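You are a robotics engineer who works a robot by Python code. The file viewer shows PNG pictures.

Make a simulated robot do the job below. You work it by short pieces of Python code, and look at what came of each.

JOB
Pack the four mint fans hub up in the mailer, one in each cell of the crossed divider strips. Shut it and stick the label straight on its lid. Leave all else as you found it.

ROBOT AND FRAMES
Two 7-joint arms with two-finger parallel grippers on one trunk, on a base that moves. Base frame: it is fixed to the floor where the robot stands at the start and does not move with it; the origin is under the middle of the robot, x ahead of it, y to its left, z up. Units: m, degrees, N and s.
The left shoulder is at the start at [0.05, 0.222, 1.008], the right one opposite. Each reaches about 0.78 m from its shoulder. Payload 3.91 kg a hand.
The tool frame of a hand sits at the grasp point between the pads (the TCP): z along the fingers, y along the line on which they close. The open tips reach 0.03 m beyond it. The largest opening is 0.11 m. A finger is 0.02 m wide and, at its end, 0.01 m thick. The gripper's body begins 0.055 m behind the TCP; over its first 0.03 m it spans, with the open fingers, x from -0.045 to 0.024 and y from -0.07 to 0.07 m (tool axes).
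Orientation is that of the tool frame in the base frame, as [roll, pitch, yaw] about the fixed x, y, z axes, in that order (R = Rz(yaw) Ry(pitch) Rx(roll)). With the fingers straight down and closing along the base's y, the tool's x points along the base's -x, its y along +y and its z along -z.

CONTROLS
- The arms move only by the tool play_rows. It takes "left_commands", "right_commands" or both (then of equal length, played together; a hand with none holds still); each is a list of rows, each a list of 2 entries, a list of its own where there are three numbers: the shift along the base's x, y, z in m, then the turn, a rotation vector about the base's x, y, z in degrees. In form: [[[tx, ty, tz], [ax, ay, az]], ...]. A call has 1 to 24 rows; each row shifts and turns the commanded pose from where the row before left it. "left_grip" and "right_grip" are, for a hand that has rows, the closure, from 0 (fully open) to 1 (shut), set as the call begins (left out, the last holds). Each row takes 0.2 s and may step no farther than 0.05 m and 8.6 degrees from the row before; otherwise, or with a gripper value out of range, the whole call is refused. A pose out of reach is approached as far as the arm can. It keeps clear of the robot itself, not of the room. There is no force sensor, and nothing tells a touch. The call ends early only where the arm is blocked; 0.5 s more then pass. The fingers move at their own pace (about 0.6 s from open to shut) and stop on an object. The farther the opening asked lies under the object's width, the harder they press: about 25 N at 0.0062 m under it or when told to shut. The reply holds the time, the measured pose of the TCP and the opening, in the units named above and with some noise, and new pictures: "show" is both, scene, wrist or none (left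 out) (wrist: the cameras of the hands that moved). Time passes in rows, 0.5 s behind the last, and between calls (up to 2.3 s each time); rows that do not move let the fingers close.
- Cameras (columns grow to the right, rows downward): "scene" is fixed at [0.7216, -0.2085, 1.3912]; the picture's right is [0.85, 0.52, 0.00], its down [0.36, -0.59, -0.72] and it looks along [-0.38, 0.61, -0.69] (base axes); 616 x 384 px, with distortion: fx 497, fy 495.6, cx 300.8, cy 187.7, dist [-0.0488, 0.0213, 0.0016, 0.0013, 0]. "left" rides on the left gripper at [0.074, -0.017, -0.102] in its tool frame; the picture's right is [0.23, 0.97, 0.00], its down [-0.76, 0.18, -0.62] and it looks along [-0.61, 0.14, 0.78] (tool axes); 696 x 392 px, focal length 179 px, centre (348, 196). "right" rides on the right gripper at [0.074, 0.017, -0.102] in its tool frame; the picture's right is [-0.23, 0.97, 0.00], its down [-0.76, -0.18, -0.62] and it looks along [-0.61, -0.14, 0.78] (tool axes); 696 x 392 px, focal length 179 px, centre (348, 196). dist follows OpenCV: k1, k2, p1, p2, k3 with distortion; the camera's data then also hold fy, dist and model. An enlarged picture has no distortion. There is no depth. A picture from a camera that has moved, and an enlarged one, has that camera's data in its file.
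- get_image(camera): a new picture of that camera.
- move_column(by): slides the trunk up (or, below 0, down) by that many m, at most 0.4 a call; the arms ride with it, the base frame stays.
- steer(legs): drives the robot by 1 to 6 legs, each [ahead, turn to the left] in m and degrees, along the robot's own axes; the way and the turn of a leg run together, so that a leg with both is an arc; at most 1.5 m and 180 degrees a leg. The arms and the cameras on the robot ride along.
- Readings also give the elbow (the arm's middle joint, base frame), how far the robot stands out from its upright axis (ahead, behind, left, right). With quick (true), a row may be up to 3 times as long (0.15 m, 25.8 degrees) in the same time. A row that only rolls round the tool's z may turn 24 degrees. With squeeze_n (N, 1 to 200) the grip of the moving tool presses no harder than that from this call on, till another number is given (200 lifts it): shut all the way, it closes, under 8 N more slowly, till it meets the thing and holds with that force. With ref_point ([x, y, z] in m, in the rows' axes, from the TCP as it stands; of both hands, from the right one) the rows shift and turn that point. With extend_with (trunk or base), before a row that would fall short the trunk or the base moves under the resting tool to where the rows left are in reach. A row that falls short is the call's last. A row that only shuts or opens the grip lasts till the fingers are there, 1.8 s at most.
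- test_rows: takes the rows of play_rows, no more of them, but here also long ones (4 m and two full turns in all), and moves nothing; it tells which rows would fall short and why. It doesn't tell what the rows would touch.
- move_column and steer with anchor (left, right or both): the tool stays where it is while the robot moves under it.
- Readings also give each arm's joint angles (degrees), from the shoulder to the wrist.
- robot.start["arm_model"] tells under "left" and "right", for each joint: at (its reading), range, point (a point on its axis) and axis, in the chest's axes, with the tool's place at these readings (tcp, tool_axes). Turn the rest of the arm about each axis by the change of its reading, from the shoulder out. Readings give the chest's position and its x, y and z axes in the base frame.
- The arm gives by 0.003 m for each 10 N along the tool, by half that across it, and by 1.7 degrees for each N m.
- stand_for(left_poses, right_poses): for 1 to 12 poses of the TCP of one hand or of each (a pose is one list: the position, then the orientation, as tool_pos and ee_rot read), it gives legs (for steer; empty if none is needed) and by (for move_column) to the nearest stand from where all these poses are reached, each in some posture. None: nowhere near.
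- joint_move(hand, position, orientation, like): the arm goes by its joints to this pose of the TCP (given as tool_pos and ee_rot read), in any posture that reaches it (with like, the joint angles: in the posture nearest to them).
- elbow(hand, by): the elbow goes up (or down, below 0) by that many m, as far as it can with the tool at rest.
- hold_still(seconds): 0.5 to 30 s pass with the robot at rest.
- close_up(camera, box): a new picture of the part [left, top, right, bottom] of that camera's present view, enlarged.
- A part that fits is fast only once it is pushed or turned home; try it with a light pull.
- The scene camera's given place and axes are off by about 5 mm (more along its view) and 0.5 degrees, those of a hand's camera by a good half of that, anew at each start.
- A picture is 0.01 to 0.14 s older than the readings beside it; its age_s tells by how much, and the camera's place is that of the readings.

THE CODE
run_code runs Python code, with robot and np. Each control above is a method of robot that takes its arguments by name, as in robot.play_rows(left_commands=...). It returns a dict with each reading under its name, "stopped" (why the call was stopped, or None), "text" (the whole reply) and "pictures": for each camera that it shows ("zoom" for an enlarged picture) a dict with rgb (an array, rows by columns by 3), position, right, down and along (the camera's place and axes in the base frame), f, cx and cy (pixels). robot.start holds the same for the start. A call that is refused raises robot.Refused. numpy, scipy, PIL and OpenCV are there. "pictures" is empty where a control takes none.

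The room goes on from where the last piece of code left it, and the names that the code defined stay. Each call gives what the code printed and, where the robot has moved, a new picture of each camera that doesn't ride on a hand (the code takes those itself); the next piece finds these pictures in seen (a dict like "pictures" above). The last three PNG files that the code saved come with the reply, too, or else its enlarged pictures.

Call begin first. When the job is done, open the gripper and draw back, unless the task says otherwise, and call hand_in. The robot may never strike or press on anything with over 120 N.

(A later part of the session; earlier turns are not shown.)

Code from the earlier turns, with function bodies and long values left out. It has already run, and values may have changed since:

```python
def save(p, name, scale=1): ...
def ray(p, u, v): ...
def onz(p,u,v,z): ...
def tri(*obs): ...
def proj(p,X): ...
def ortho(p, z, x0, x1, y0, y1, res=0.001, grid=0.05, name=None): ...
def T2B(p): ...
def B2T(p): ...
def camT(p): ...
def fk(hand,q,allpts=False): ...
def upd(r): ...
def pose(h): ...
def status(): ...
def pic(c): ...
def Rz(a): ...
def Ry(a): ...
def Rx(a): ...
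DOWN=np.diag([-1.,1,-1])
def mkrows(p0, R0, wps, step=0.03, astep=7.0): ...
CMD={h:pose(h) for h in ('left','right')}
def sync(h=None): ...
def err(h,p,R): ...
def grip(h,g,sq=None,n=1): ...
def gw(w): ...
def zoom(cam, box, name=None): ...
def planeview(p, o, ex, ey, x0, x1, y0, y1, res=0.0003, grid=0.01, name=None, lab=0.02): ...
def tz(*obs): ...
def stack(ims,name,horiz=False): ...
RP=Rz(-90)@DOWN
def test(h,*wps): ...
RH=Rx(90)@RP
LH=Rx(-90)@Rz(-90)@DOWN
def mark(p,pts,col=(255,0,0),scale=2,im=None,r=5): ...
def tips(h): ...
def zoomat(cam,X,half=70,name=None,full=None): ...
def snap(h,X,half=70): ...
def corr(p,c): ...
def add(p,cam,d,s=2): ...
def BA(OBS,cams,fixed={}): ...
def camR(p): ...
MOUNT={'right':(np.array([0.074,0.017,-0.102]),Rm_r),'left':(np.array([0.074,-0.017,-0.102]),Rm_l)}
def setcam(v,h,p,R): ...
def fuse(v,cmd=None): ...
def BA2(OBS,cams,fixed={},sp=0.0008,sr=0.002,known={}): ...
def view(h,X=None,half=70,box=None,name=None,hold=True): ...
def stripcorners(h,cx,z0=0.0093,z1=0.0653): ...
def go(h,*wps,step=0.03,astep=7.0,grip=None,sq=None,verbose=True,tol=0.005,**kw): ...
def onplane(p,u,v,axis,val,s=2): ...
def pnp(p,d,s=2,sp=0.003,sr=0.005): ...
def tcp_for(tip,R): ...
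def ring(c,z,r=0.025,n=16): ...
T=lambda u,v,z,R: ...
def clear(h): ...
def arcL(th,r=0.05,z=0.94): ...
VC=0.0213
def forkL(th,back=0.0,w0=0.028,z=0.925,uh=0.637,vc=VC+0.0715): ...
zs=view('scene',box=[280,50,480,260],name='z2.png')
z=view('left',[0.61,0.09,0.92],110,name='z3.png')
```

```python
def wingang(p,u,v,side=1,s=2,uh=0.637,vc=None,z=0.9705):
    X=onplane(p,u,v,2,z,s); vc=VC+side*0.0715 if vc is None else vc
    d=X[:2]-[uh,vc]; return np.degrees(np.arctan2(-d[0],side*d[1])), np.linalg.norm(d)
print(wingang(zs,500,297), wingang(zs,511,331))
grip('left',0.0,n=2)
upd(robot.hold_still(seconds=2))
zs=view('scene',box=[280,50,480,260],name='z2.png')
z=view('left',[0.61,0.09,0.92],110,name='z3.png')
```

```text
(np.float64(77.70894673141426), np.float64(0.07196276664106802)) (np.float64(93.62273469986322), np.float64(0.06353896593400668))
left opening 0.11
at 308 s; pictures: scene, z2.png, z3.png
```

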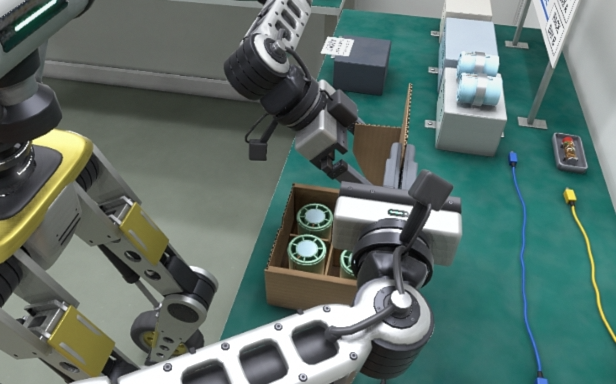

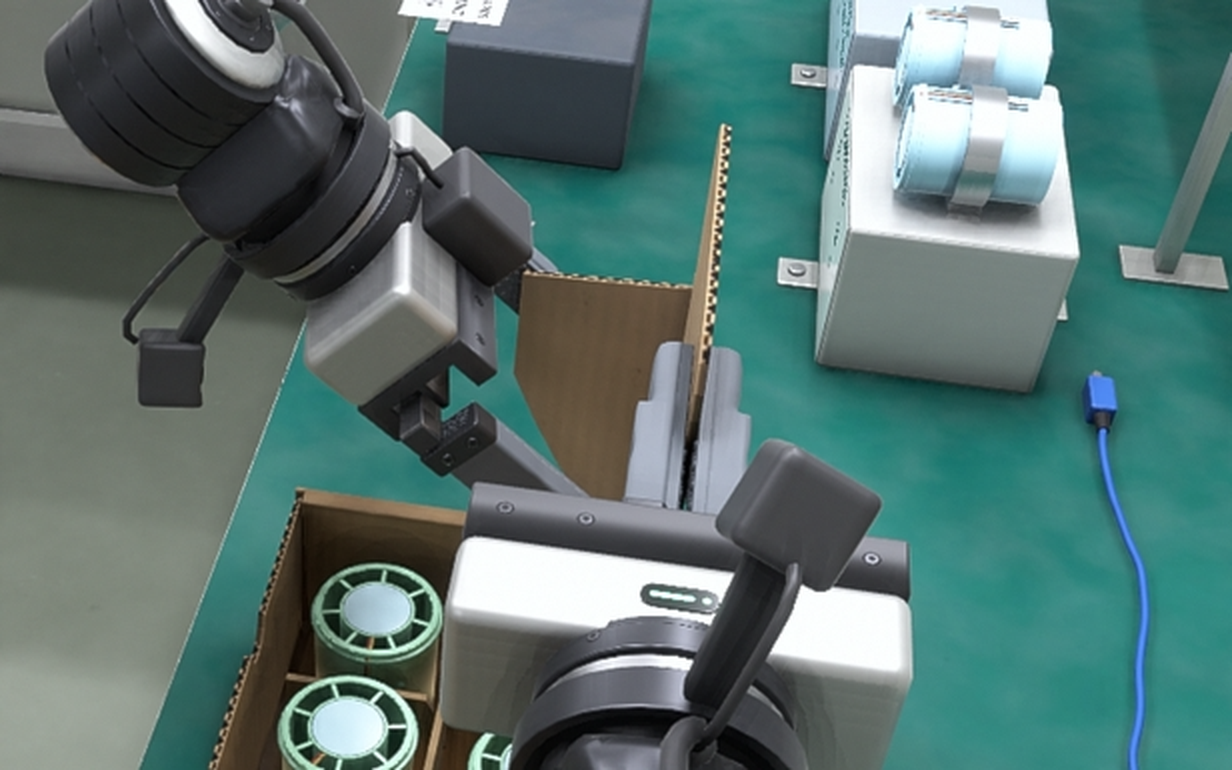

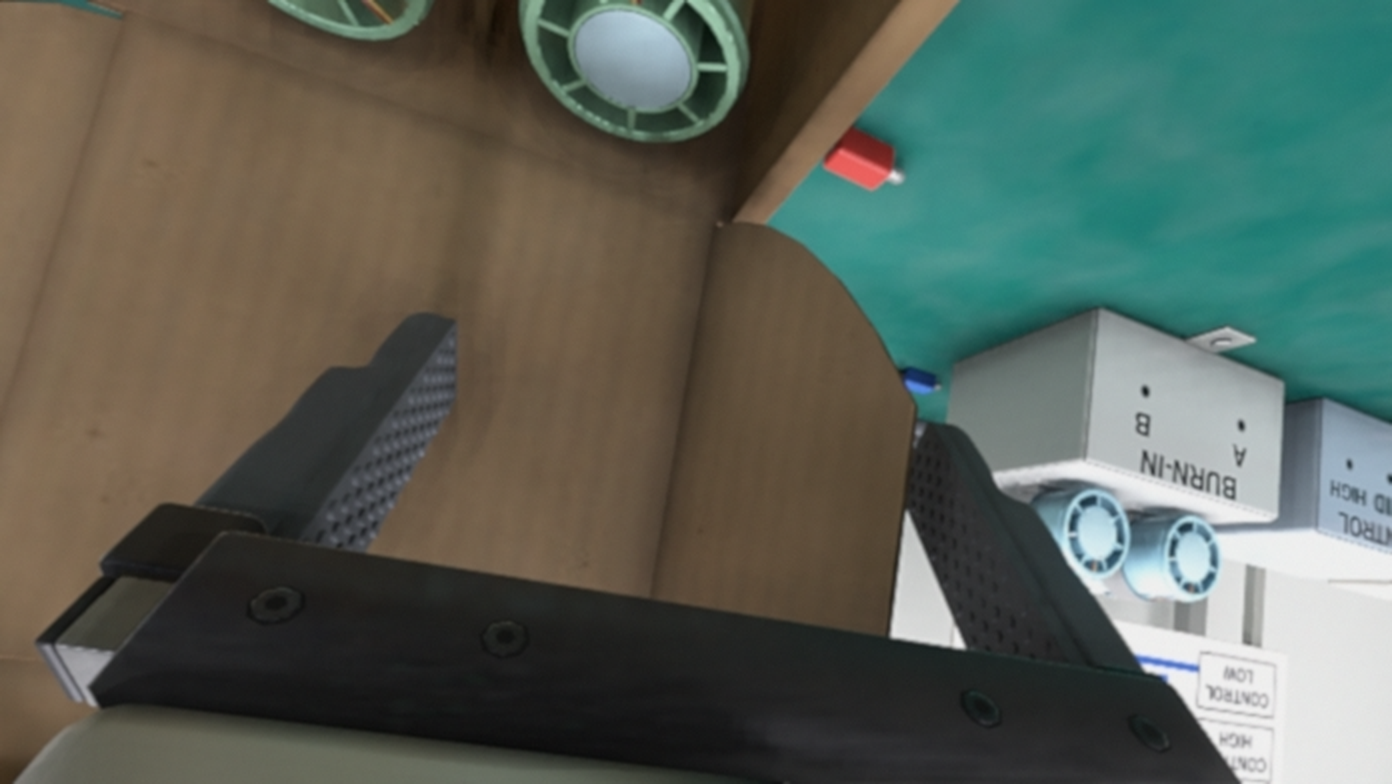

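```python
print(wingang(zs,522,272))
grip('left',gw(0.04),n=2); grip('left',gw(0.0055),n=2)
w=[forkL(a) for a in range(104,125,4)]
if test('left',*w):
    go('left',*w,astep=6)
    zs=view('scene',box=[280,50,480,260],name='z1.png')
    go('left',*[forkL(a) for a in (118,112,106,100)],astep=6)
    grip('left',gw(0.06),n=2)
    upd(robot.hold_still(seconds=1))
    zs2=view('scene',box=[280,50,480,260],name='z2.png')
    z=view('left',[0.61,0.09,0.92],110,name='z3.png')
```

```text
(np.float64(63.22743802856758), np.float64(0.0721396976543689))
left opening 0.0401
left opening 0.0065
left 6 rows: every row is in reach
left at [0.5977 0.0648 0.9472] err mm [ 1.5 -0.5  1. ] deg [-0.3  0.   0.1] open 0.0066 q [70.5, 14.2, -83.8, 102.0, 29.5, -114.3, 108.9]
left at [0.5882 0.0845 0.9471] err mm [-0.3  0.2  0.9] deg [-0.2 -0.   0.2] open 0.0065 q [72.3, 28.8, -86.9, 117.6, 28.9, -97.3, 94.4]
left opening 0.0599
at 316 s; pictures: scene, z1.png, z2.png, z3.png
```

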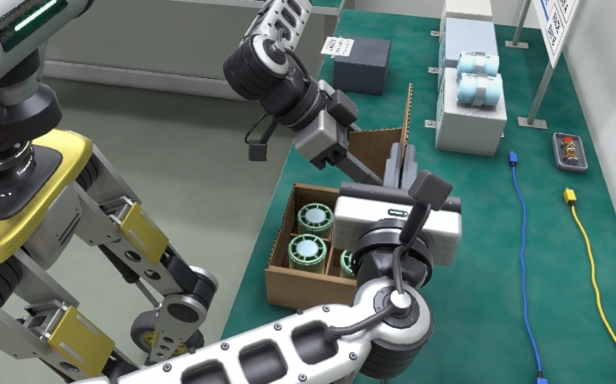

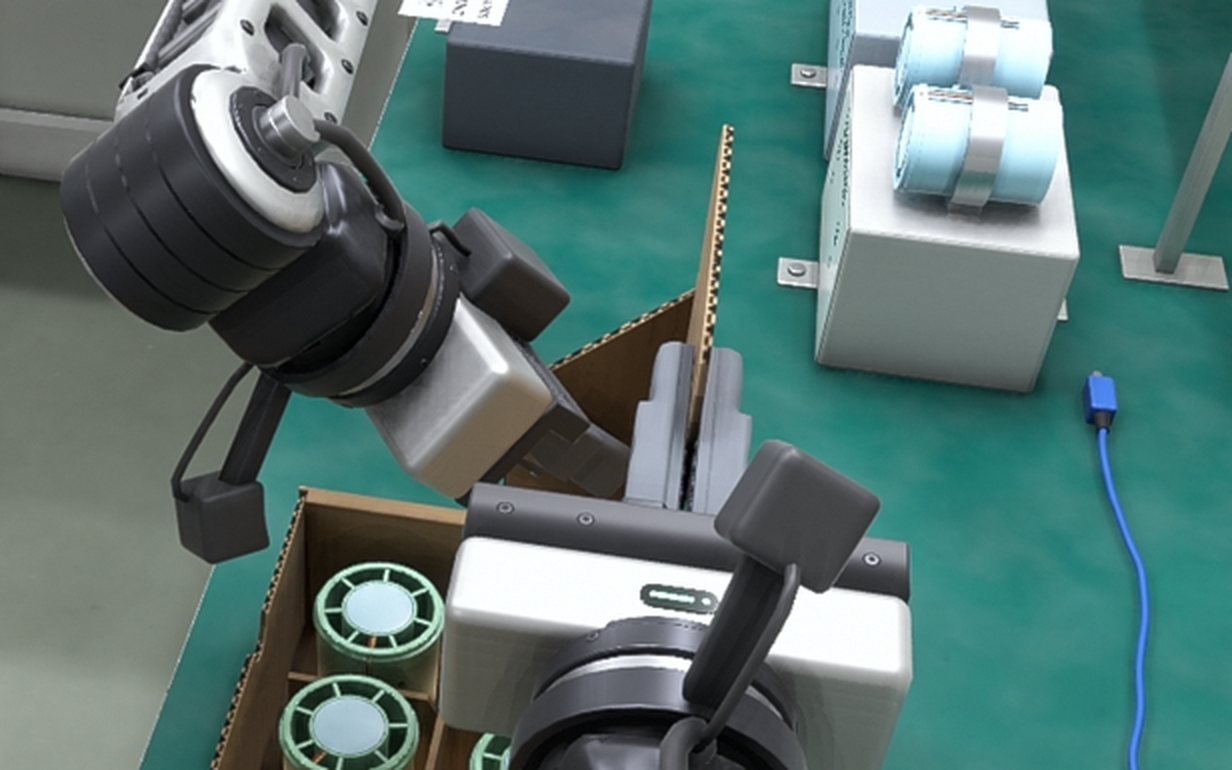

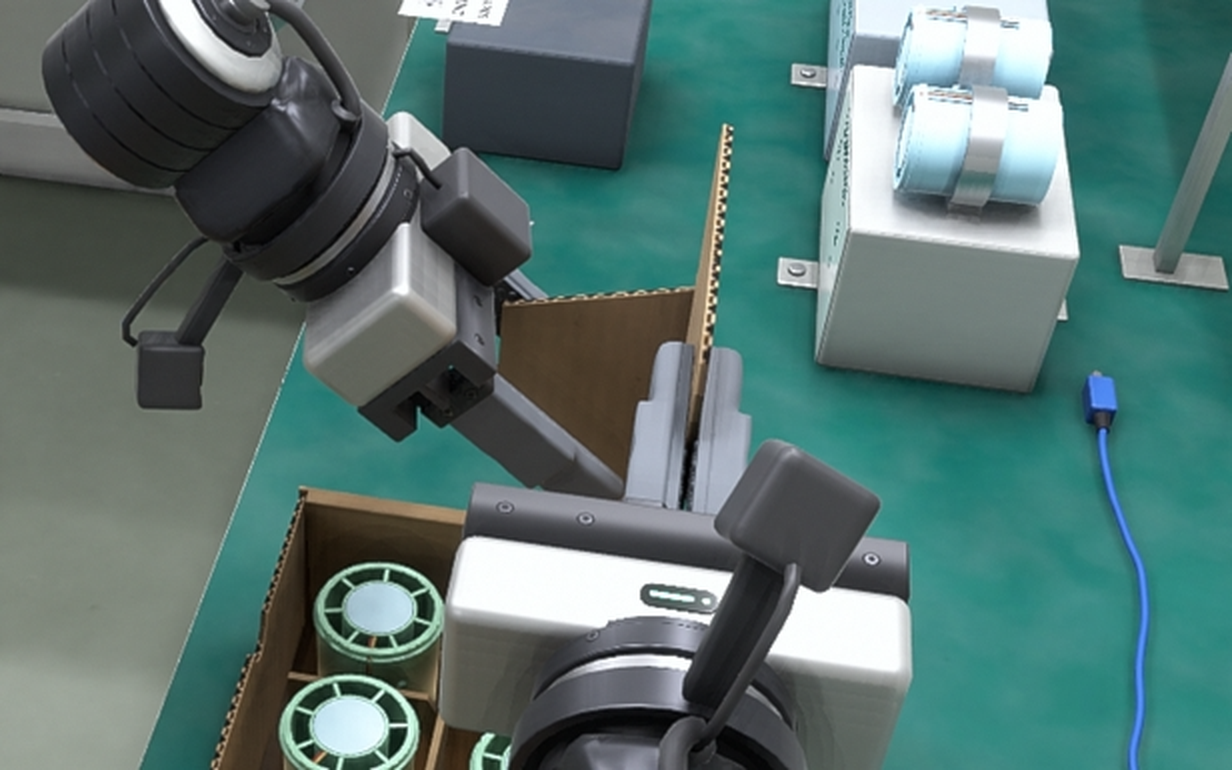

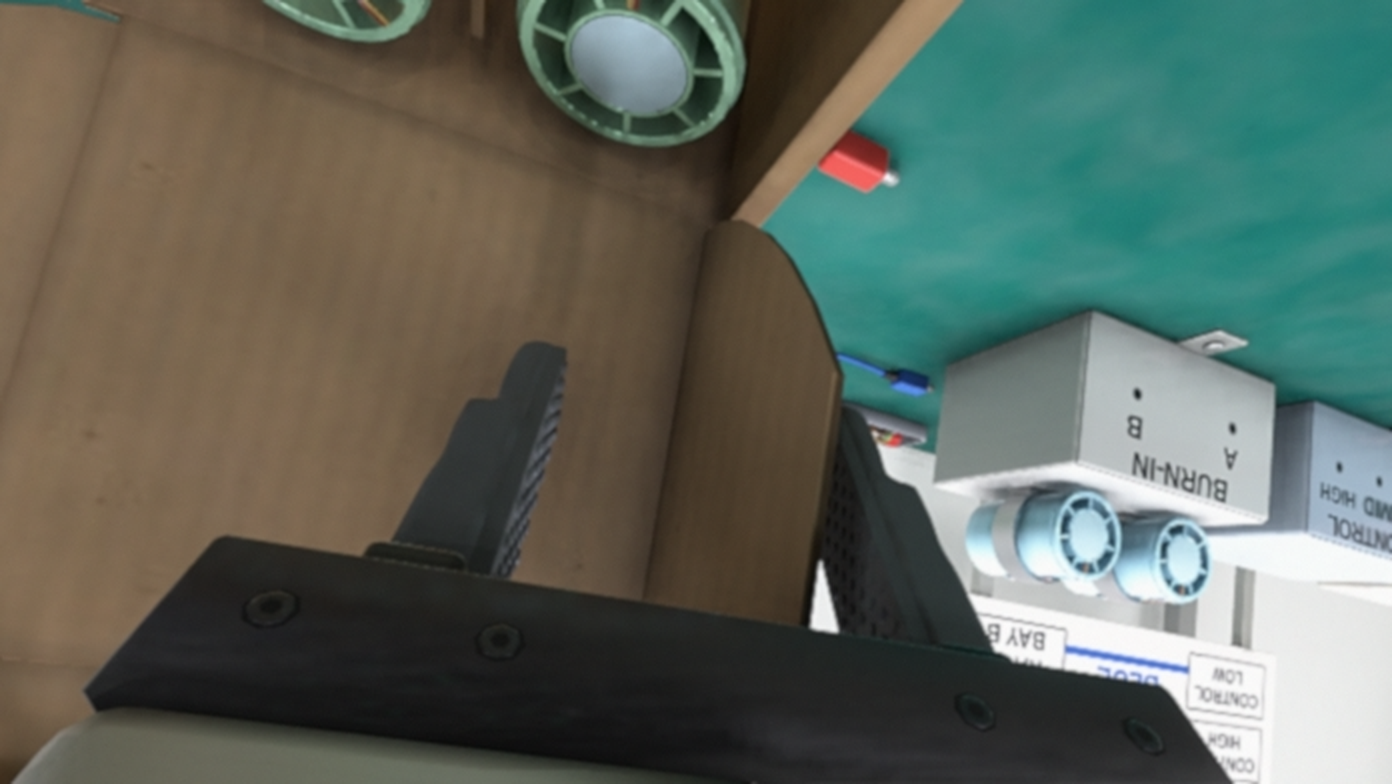

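```python
print(wingang(zs2,503,303))
go('left',forkL(95,w0=0.034),astep=6)
grip('left',gw(0.03),n=2); grip('left',gw(0.005),n=2)
w=[forkL(a,w0=0.034) for a in list(range(100,133,4))+[135]]
if test('left',*w):
    go('left',*w,astep=6)
    zs=view('scene',box=[280,50,480,260],name='z1.png')
    go('left',*[forkL(a,w0=0.034) for a in (130,124,118,112,106,100)],astep=6)
    grip('left',gw(0.06),n=2)
    upd(robot.hold_still(seconds=1))
    zs2=view('scene',box=[280,50,480,260],name='z2.png')
    z=view('left',[0.61,0.09,0.92],110,name='z3.png')
```

```text
(np.float64(80.14843974754179), np.float64(0.06971571719723725))
left at [0.5813 0.0873 0.9473] err mm [-0.7 -0.7  1.1] deg [-0.2 -0.   0.4] open 0.0599 q [72.2, 32.1, -87.2, 121.0, 28.6, -93.8, 91.3]
left opening 0.0297
left opening 0.0057
left 10 rows: every row is in reach
left at [0.5979 0.0544 0.9485] err mm [-0.   0.7  2.3] deg [-0.2 -0.1 -0. ] open 0.0057 q [78.5, 8.2, -91.7, 93.3, 41.9, -115.1, 123.0]
left at [0.5829 0.0827 0.9471] err mm [ 0.2 -0.5  0.9] deg [-0.2  0.1  0.2] open 0.0056 q [86.2, 27.5, -102.7, 118.3, 36.3, -90.5, 106.5]
left opening 0.0606
at 326 s; pictures: scene, z1.png, z2.png, z3.png
```

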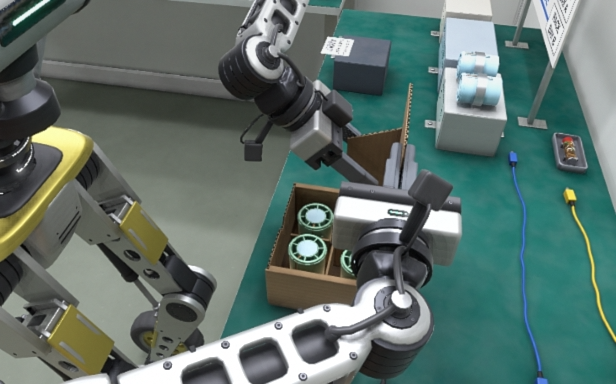

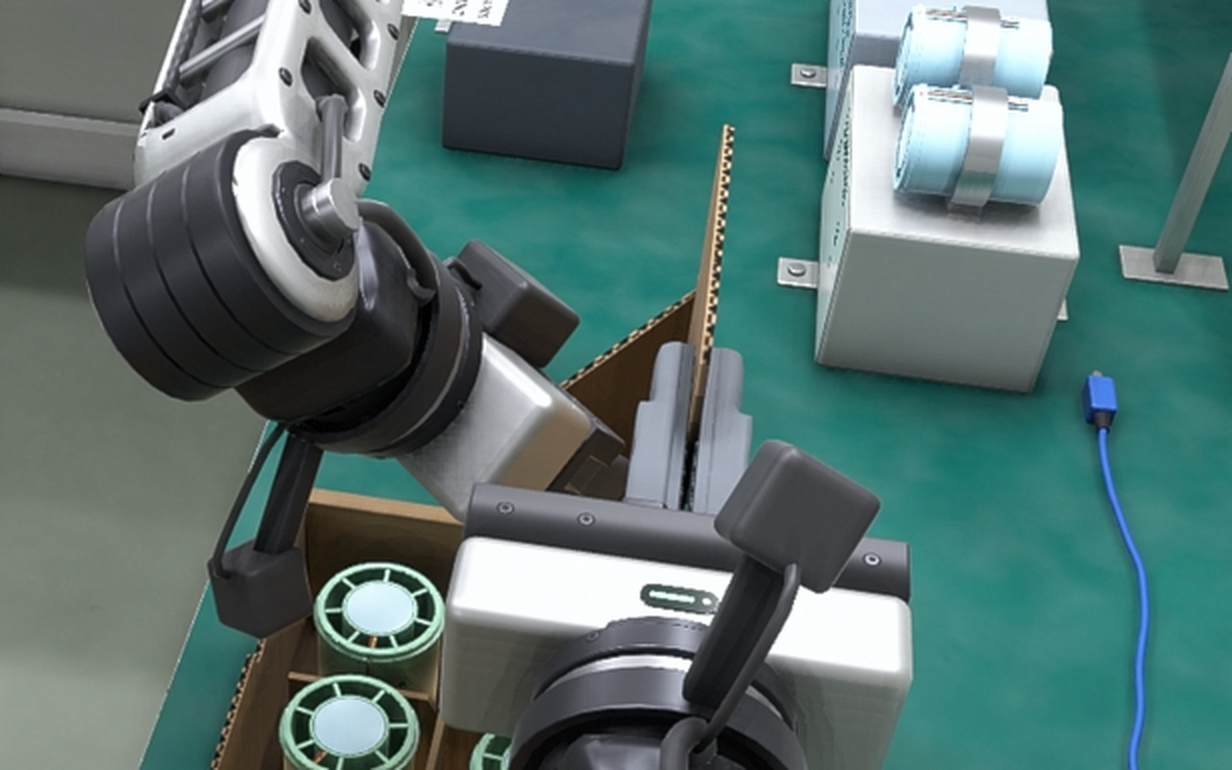

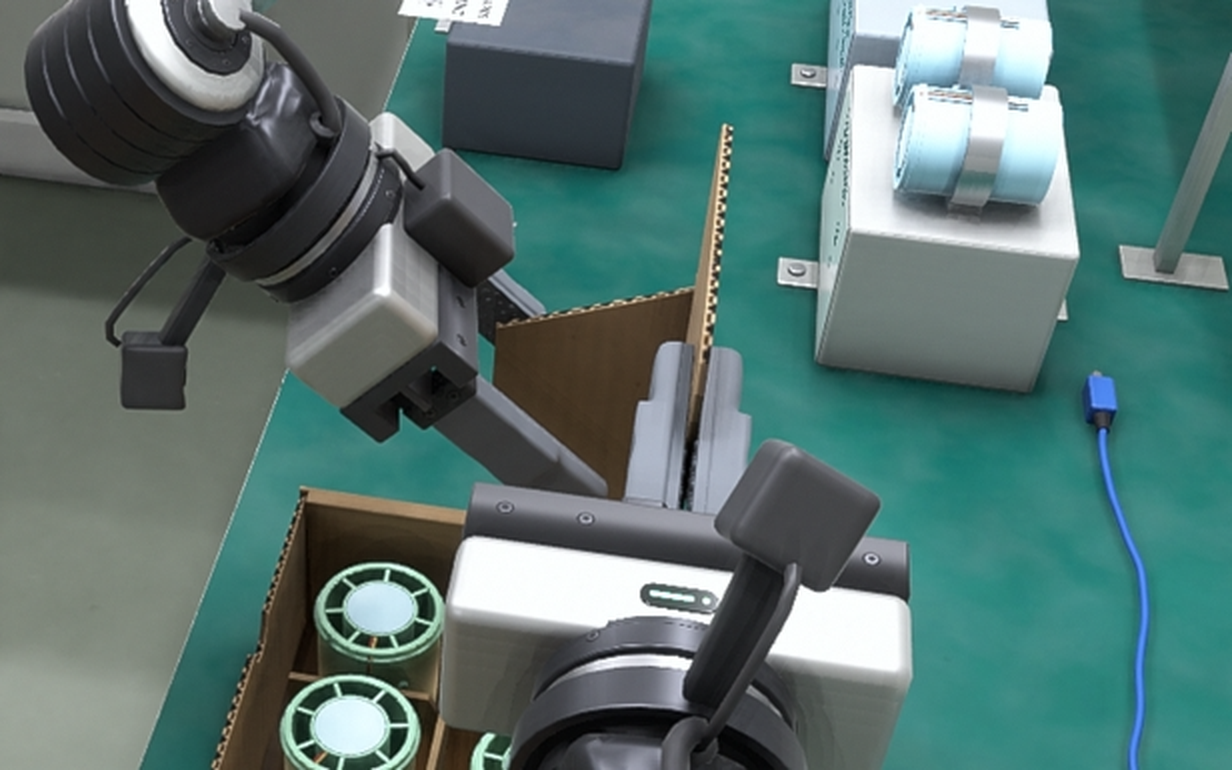

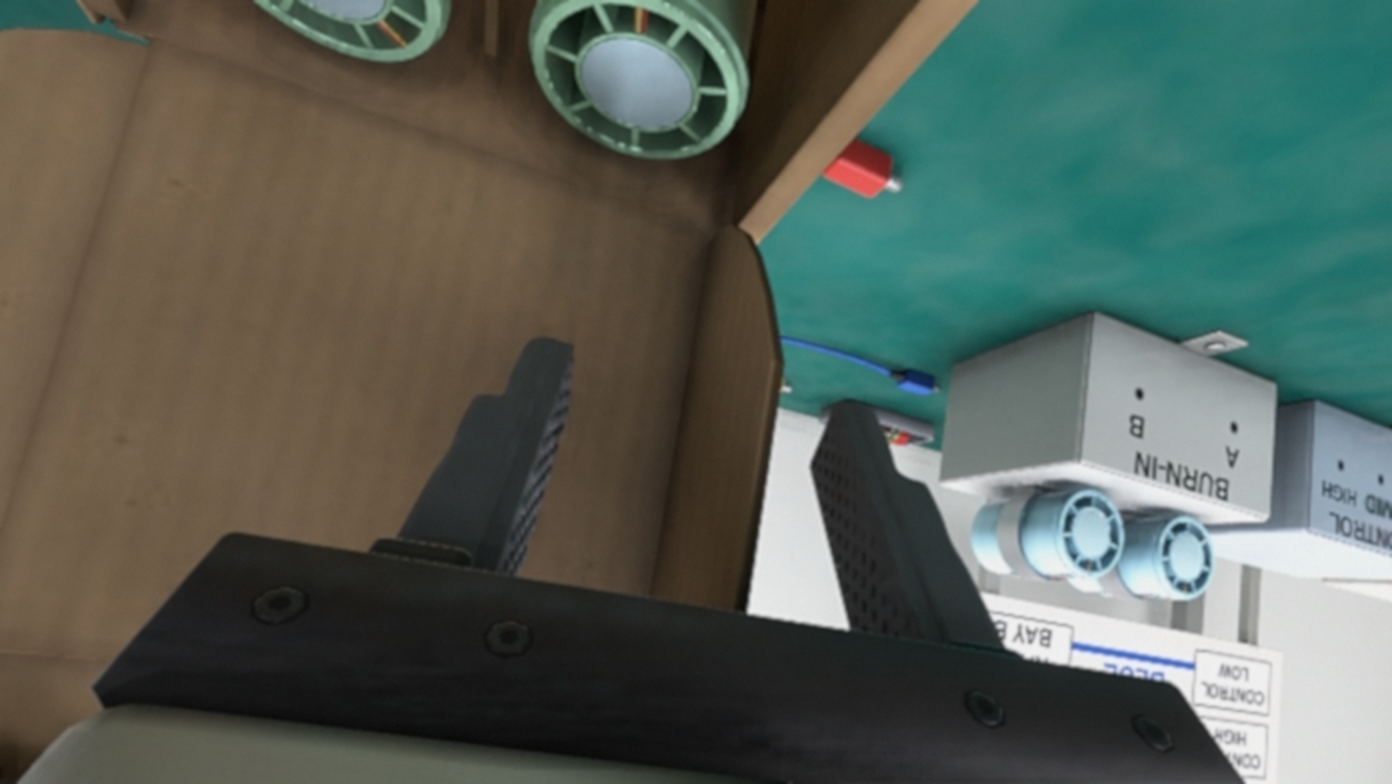

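```python
print(wingang(zs2,496,324))
go('left',forkL(95,0.03,w0=0.034),forkL(90,0.085,w0=0.034),step=0.015)
zA=view('left',[0.59,0.09,0.92],90,name='z1.png')
grip('right',gw(0.035),n=2)
go('right',([0.637,-0.12,1.04],RH),step=0.02)
w=[forkL(50,0.11,w0=0.034),([0.62,0.20,1.04],Rx(-70)@Rz(-90)@DOWN),([0.637,0.15,1.04],LH),([0.637,0.105,1.04],LH)]
if test('left',*w,([0.637,0.077,1.04],LH)):
    go('left',*w,grip=gw(0.035),astep=5)
    z=view('left',[0.637,0.06,1.03],90,name='z2.png')
    zs=view('scene',box=[280,50,480,260],name='z3.png',hold=False)
```

```text
(np.float64(90.89780652834271), np.float64(0.0693910792694632))
left at [0.5211 0.0909 1.0059] err mm [-0.6 -1.9 -0.4] deg [ 0.2  0.1 -0.1] open 0.0606 q [93.2, 34.8, -98.4, 136.3, 43.2, -93.5, 102.4]
right opening 0.0349
right at [ 0.6376 -0.1205  1.04  ] err mm [ 0.6 -0.5  0. ] deg [ 0.1 -0.3  0.1] open 0.0349 q [68.7, 46.1, -79.2, 73.7, -8.3, 63.3, -100.0]
left 5 rows: every row is in reach
left at [0.6374 0.1047 1.0415] err mm [ 0.4 -0.3  1.5] deg [ 0.4  0.  -0.1] open 0.0353 q [51.2, 37.9, -47.0, 74.9, 143.8, -66.8, -82.8]
at 337 s; pictures: scene, z1.png, z2.png, z3.png
```

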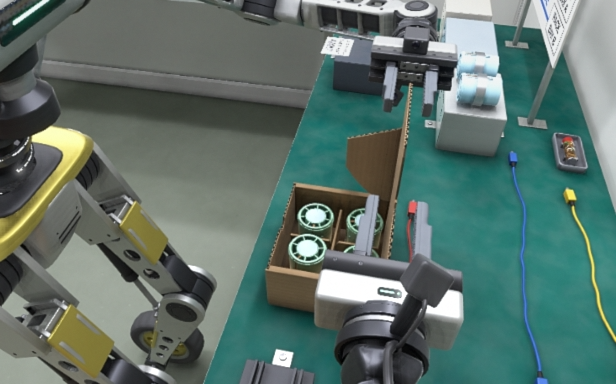

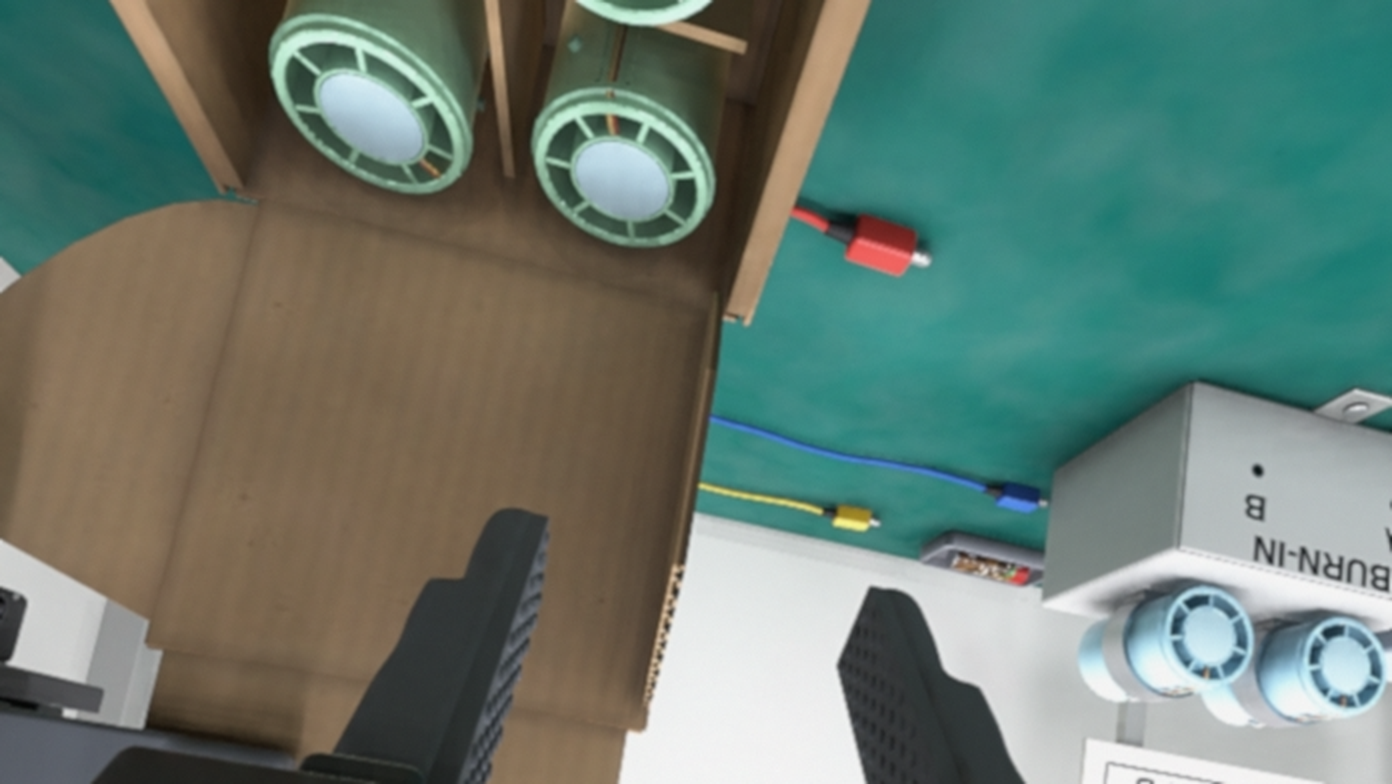

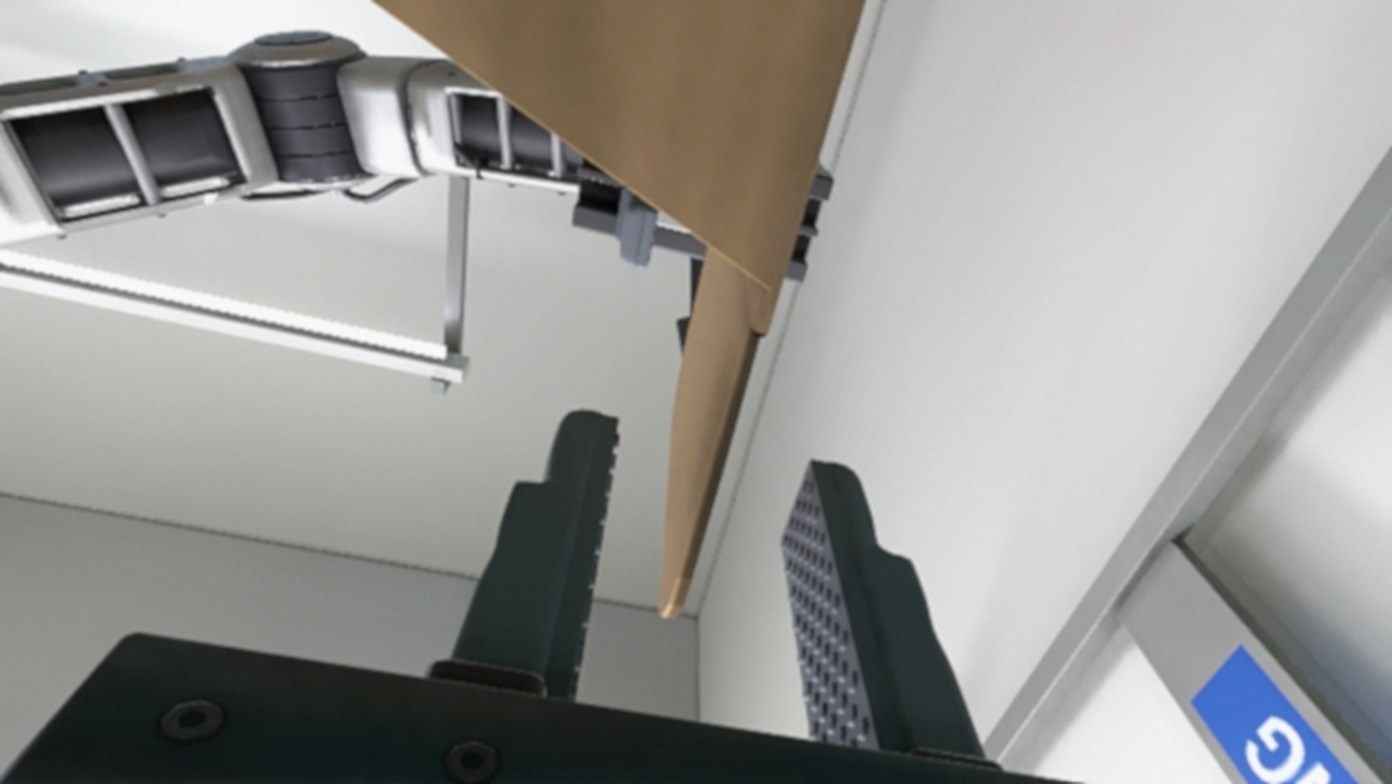

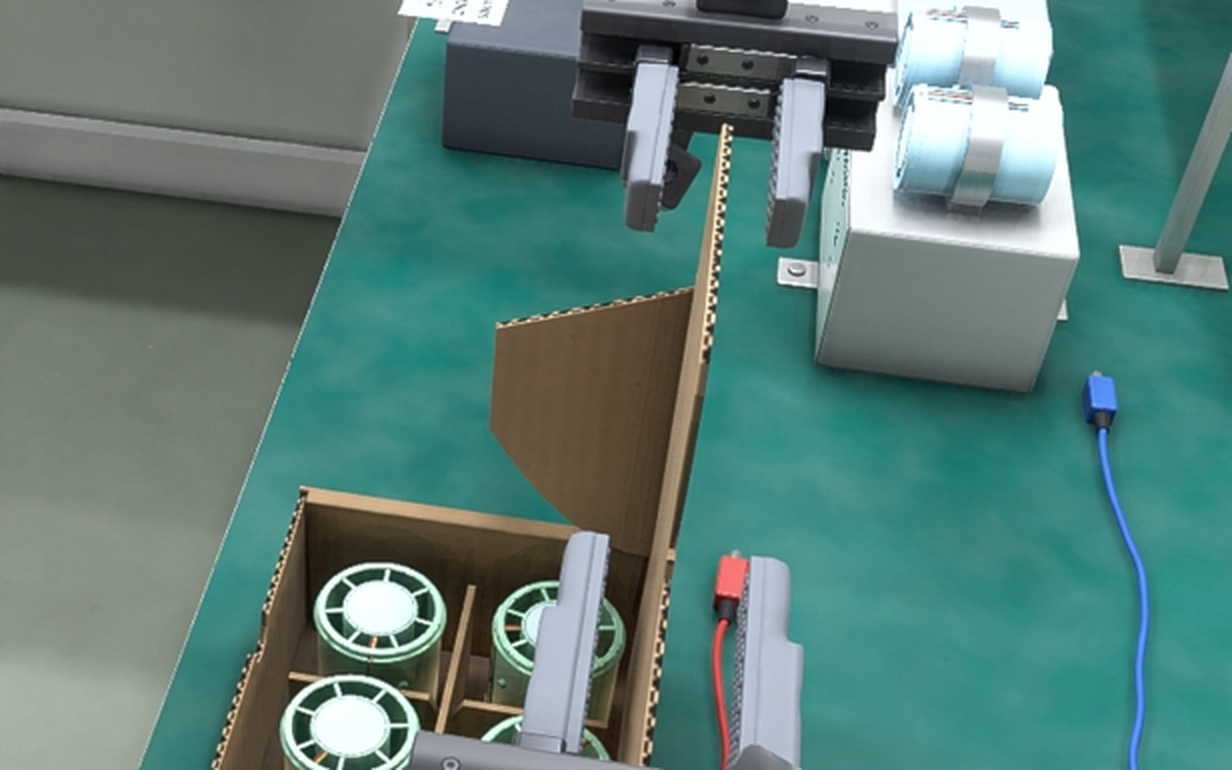

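```python
go('left',([0.637,0.077,1.04],LH),step=0.012)
grip('left',gw(0.012),n=1); grip('left',1.0,n=2)
RF0=Rx(45)@RP
def forkR(th,back=0.0,w0=0.032,z=0.925,uh=0.6375,vc=VC-0.0715):
    R=Rz(-th)@RF0; tip=np.array([uh,vc,z])+w0*(Rz(-th)@[0,-1,0])-back*R[:,2]
    return (tcp_for(tip,R),R)
w=[([0.637,-0.17,1.03],RH),forkR(0,0.09),forkR(0,0.05)]
ok=test('right',*w,forkR(0),*[forkR(a) for a in (30,60,90,110,120,130,135)])
go('right',*w,grip=gw(0.03),astep=6)
z=view('right',[0.637,-0.09,0.94],90,name='z2.png')
```

```text
left at [0.6377 0.0768 1.0411] err mm [ 0.7 -0.2  1.1] deg [ 0.3  0.  -0.2] open 0.0353 q [51.4, 35.3, -47.8, 76.2, 141.8, -63.5, -81.5]
left opening 0.0124
left opening 0.0025
right 11 rows: every row is in reach
right at [ 0.6376 -0.14    0.9816] err mm [ 0.1 -1.3  0. ] deg [-0.2 -0.1  0.1] open 0.0306 q [92.6, 45.1, -102.2, 80.5, -43.8, 58.7, -71.2]
at 342 s; pictures: scene, z2.png
```

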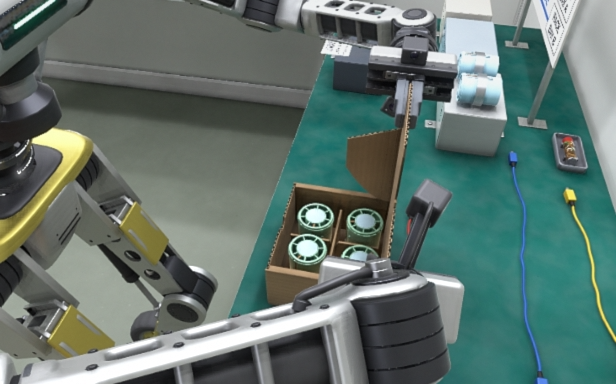

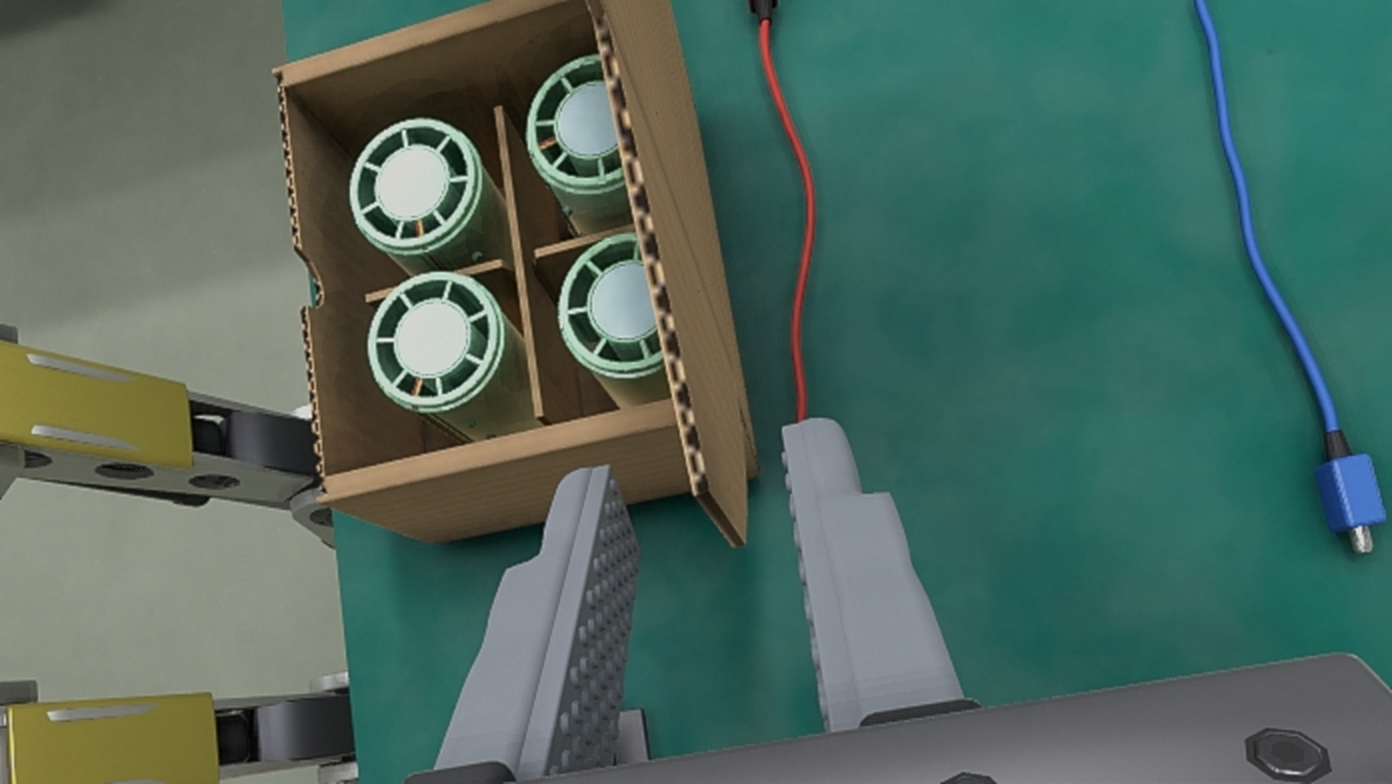

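```python
print(onplane(z,700,492,2,0.9705))
go('right',forkR(0),step=0.012)
grip('right',gw(0.005),n=2)
go('right',*[forkR(a) for a in range(5,51,5)],astep=6)
z=view('right',[0.60,-0.05,0.93],100,name='z1.png')
go('right',*[forkR(a) for a in range(55,101,5)],astep=6)
z=view('right',[0.60,-0.03,0.95],110,name='z2.png')
```

```text
[ 0.6378 -0.1215  0.9705]
right at [ 0.6377 -0.1033  0.9474] err mm [0.2 0.2 1.2] deg [ 0.  -0.2 -0. ] open 0.0306 q [88.6, 40.4, -102.7, 79.9, -45.5, 52.9, -70.2]
right opening 0.0044
right at [ 0.5964 -0.0835  0.9454] err mm [-0.3  0.9 -0.8] deg [-0.2  0.1  0.1] open 0.0052 q [98.9, 44.5, -117.3, 117.2, -134.5, 35.1, 58.6]
right at [ 0.5858 -0.0411  0.9457] err mm [ 0.7 -0.2 -0.5] deg [-0.1  0.  -0. ] open 0.005 q [89.0, 18.5, -104.3, 112.5, -139.6, 91.0, 109.6]
at 350 s; pictures: scene, z1.png, z2.png
```

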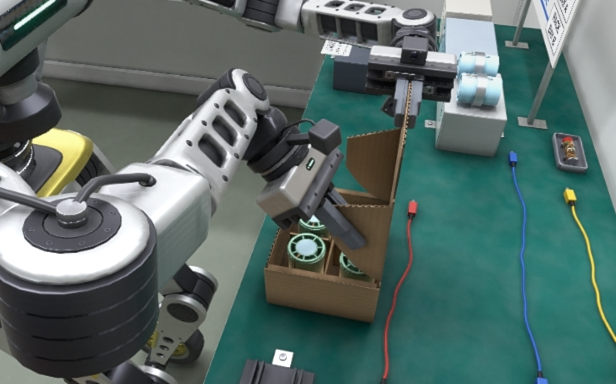

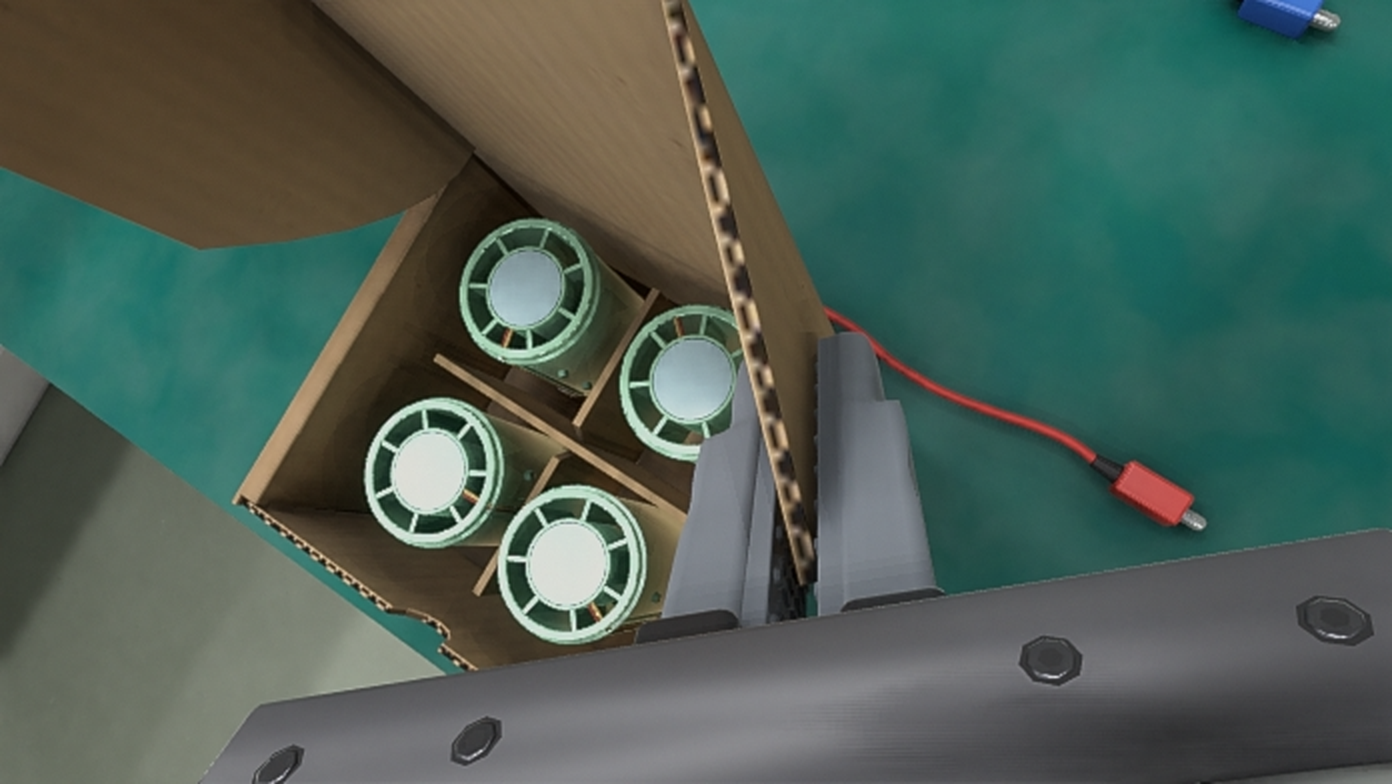

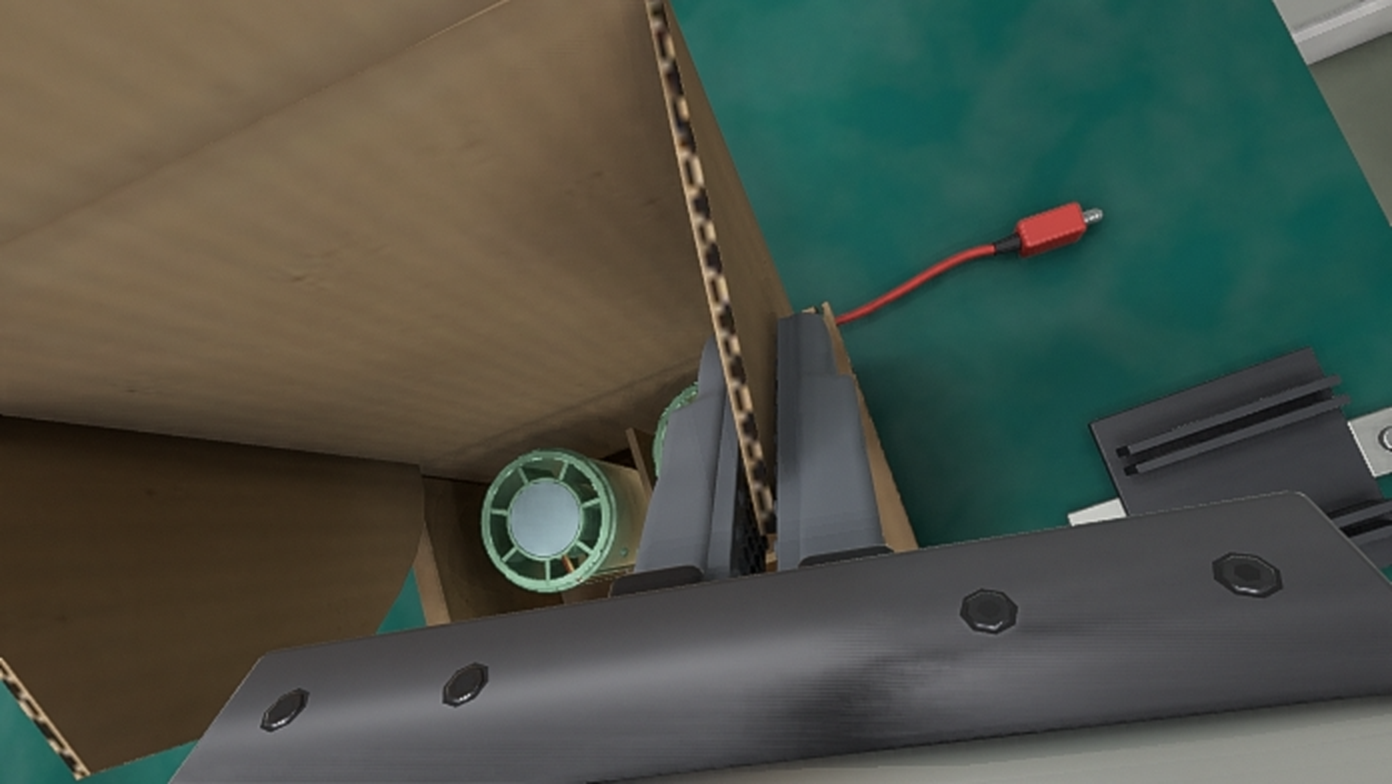

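```python
w=[forkR(a,w0=0.030) for a in range(104,133,4)]
if test('right',*w):
    go('right',*w,astep=6)
    zs=view('scene',box=[280,80,480,290],name='z1.png')
    go('right',*[forkR(a) for a in (126,120,114,108,102,96)],astep=6)
    grip('right',gw(0.05),n=2)
    upd(robot.hold_still(seconds=1))
    zs2=view('scene',box=[280,80,480,290],name='z2.png')
    z=view('right',[0.60,-0.05,0.97],110,name='z3.png')
```

```text
right 8 rows: every row is in reach
right at [ 0.5993 -0.0153  0.9468] err mm [-0.2  0.6  0.6] deg [0.  0.1 0.1] open 0.005 q [91.0, -0.2, -105.7, 87.6, -122.6, 103.9, 129.7]
right at [ 0.585  -0.0445  0.9472] err mm [0.4 0.2 1. ] deg [-0.  -0.1  0.4] open 0.0047 q [96.5, 18.9, -112.0, 114.9, -137.3, 83.2, 112.3]
right opening 0.05
at 358 s; pictures: scene, z1.png, z2.png, z3.png
```

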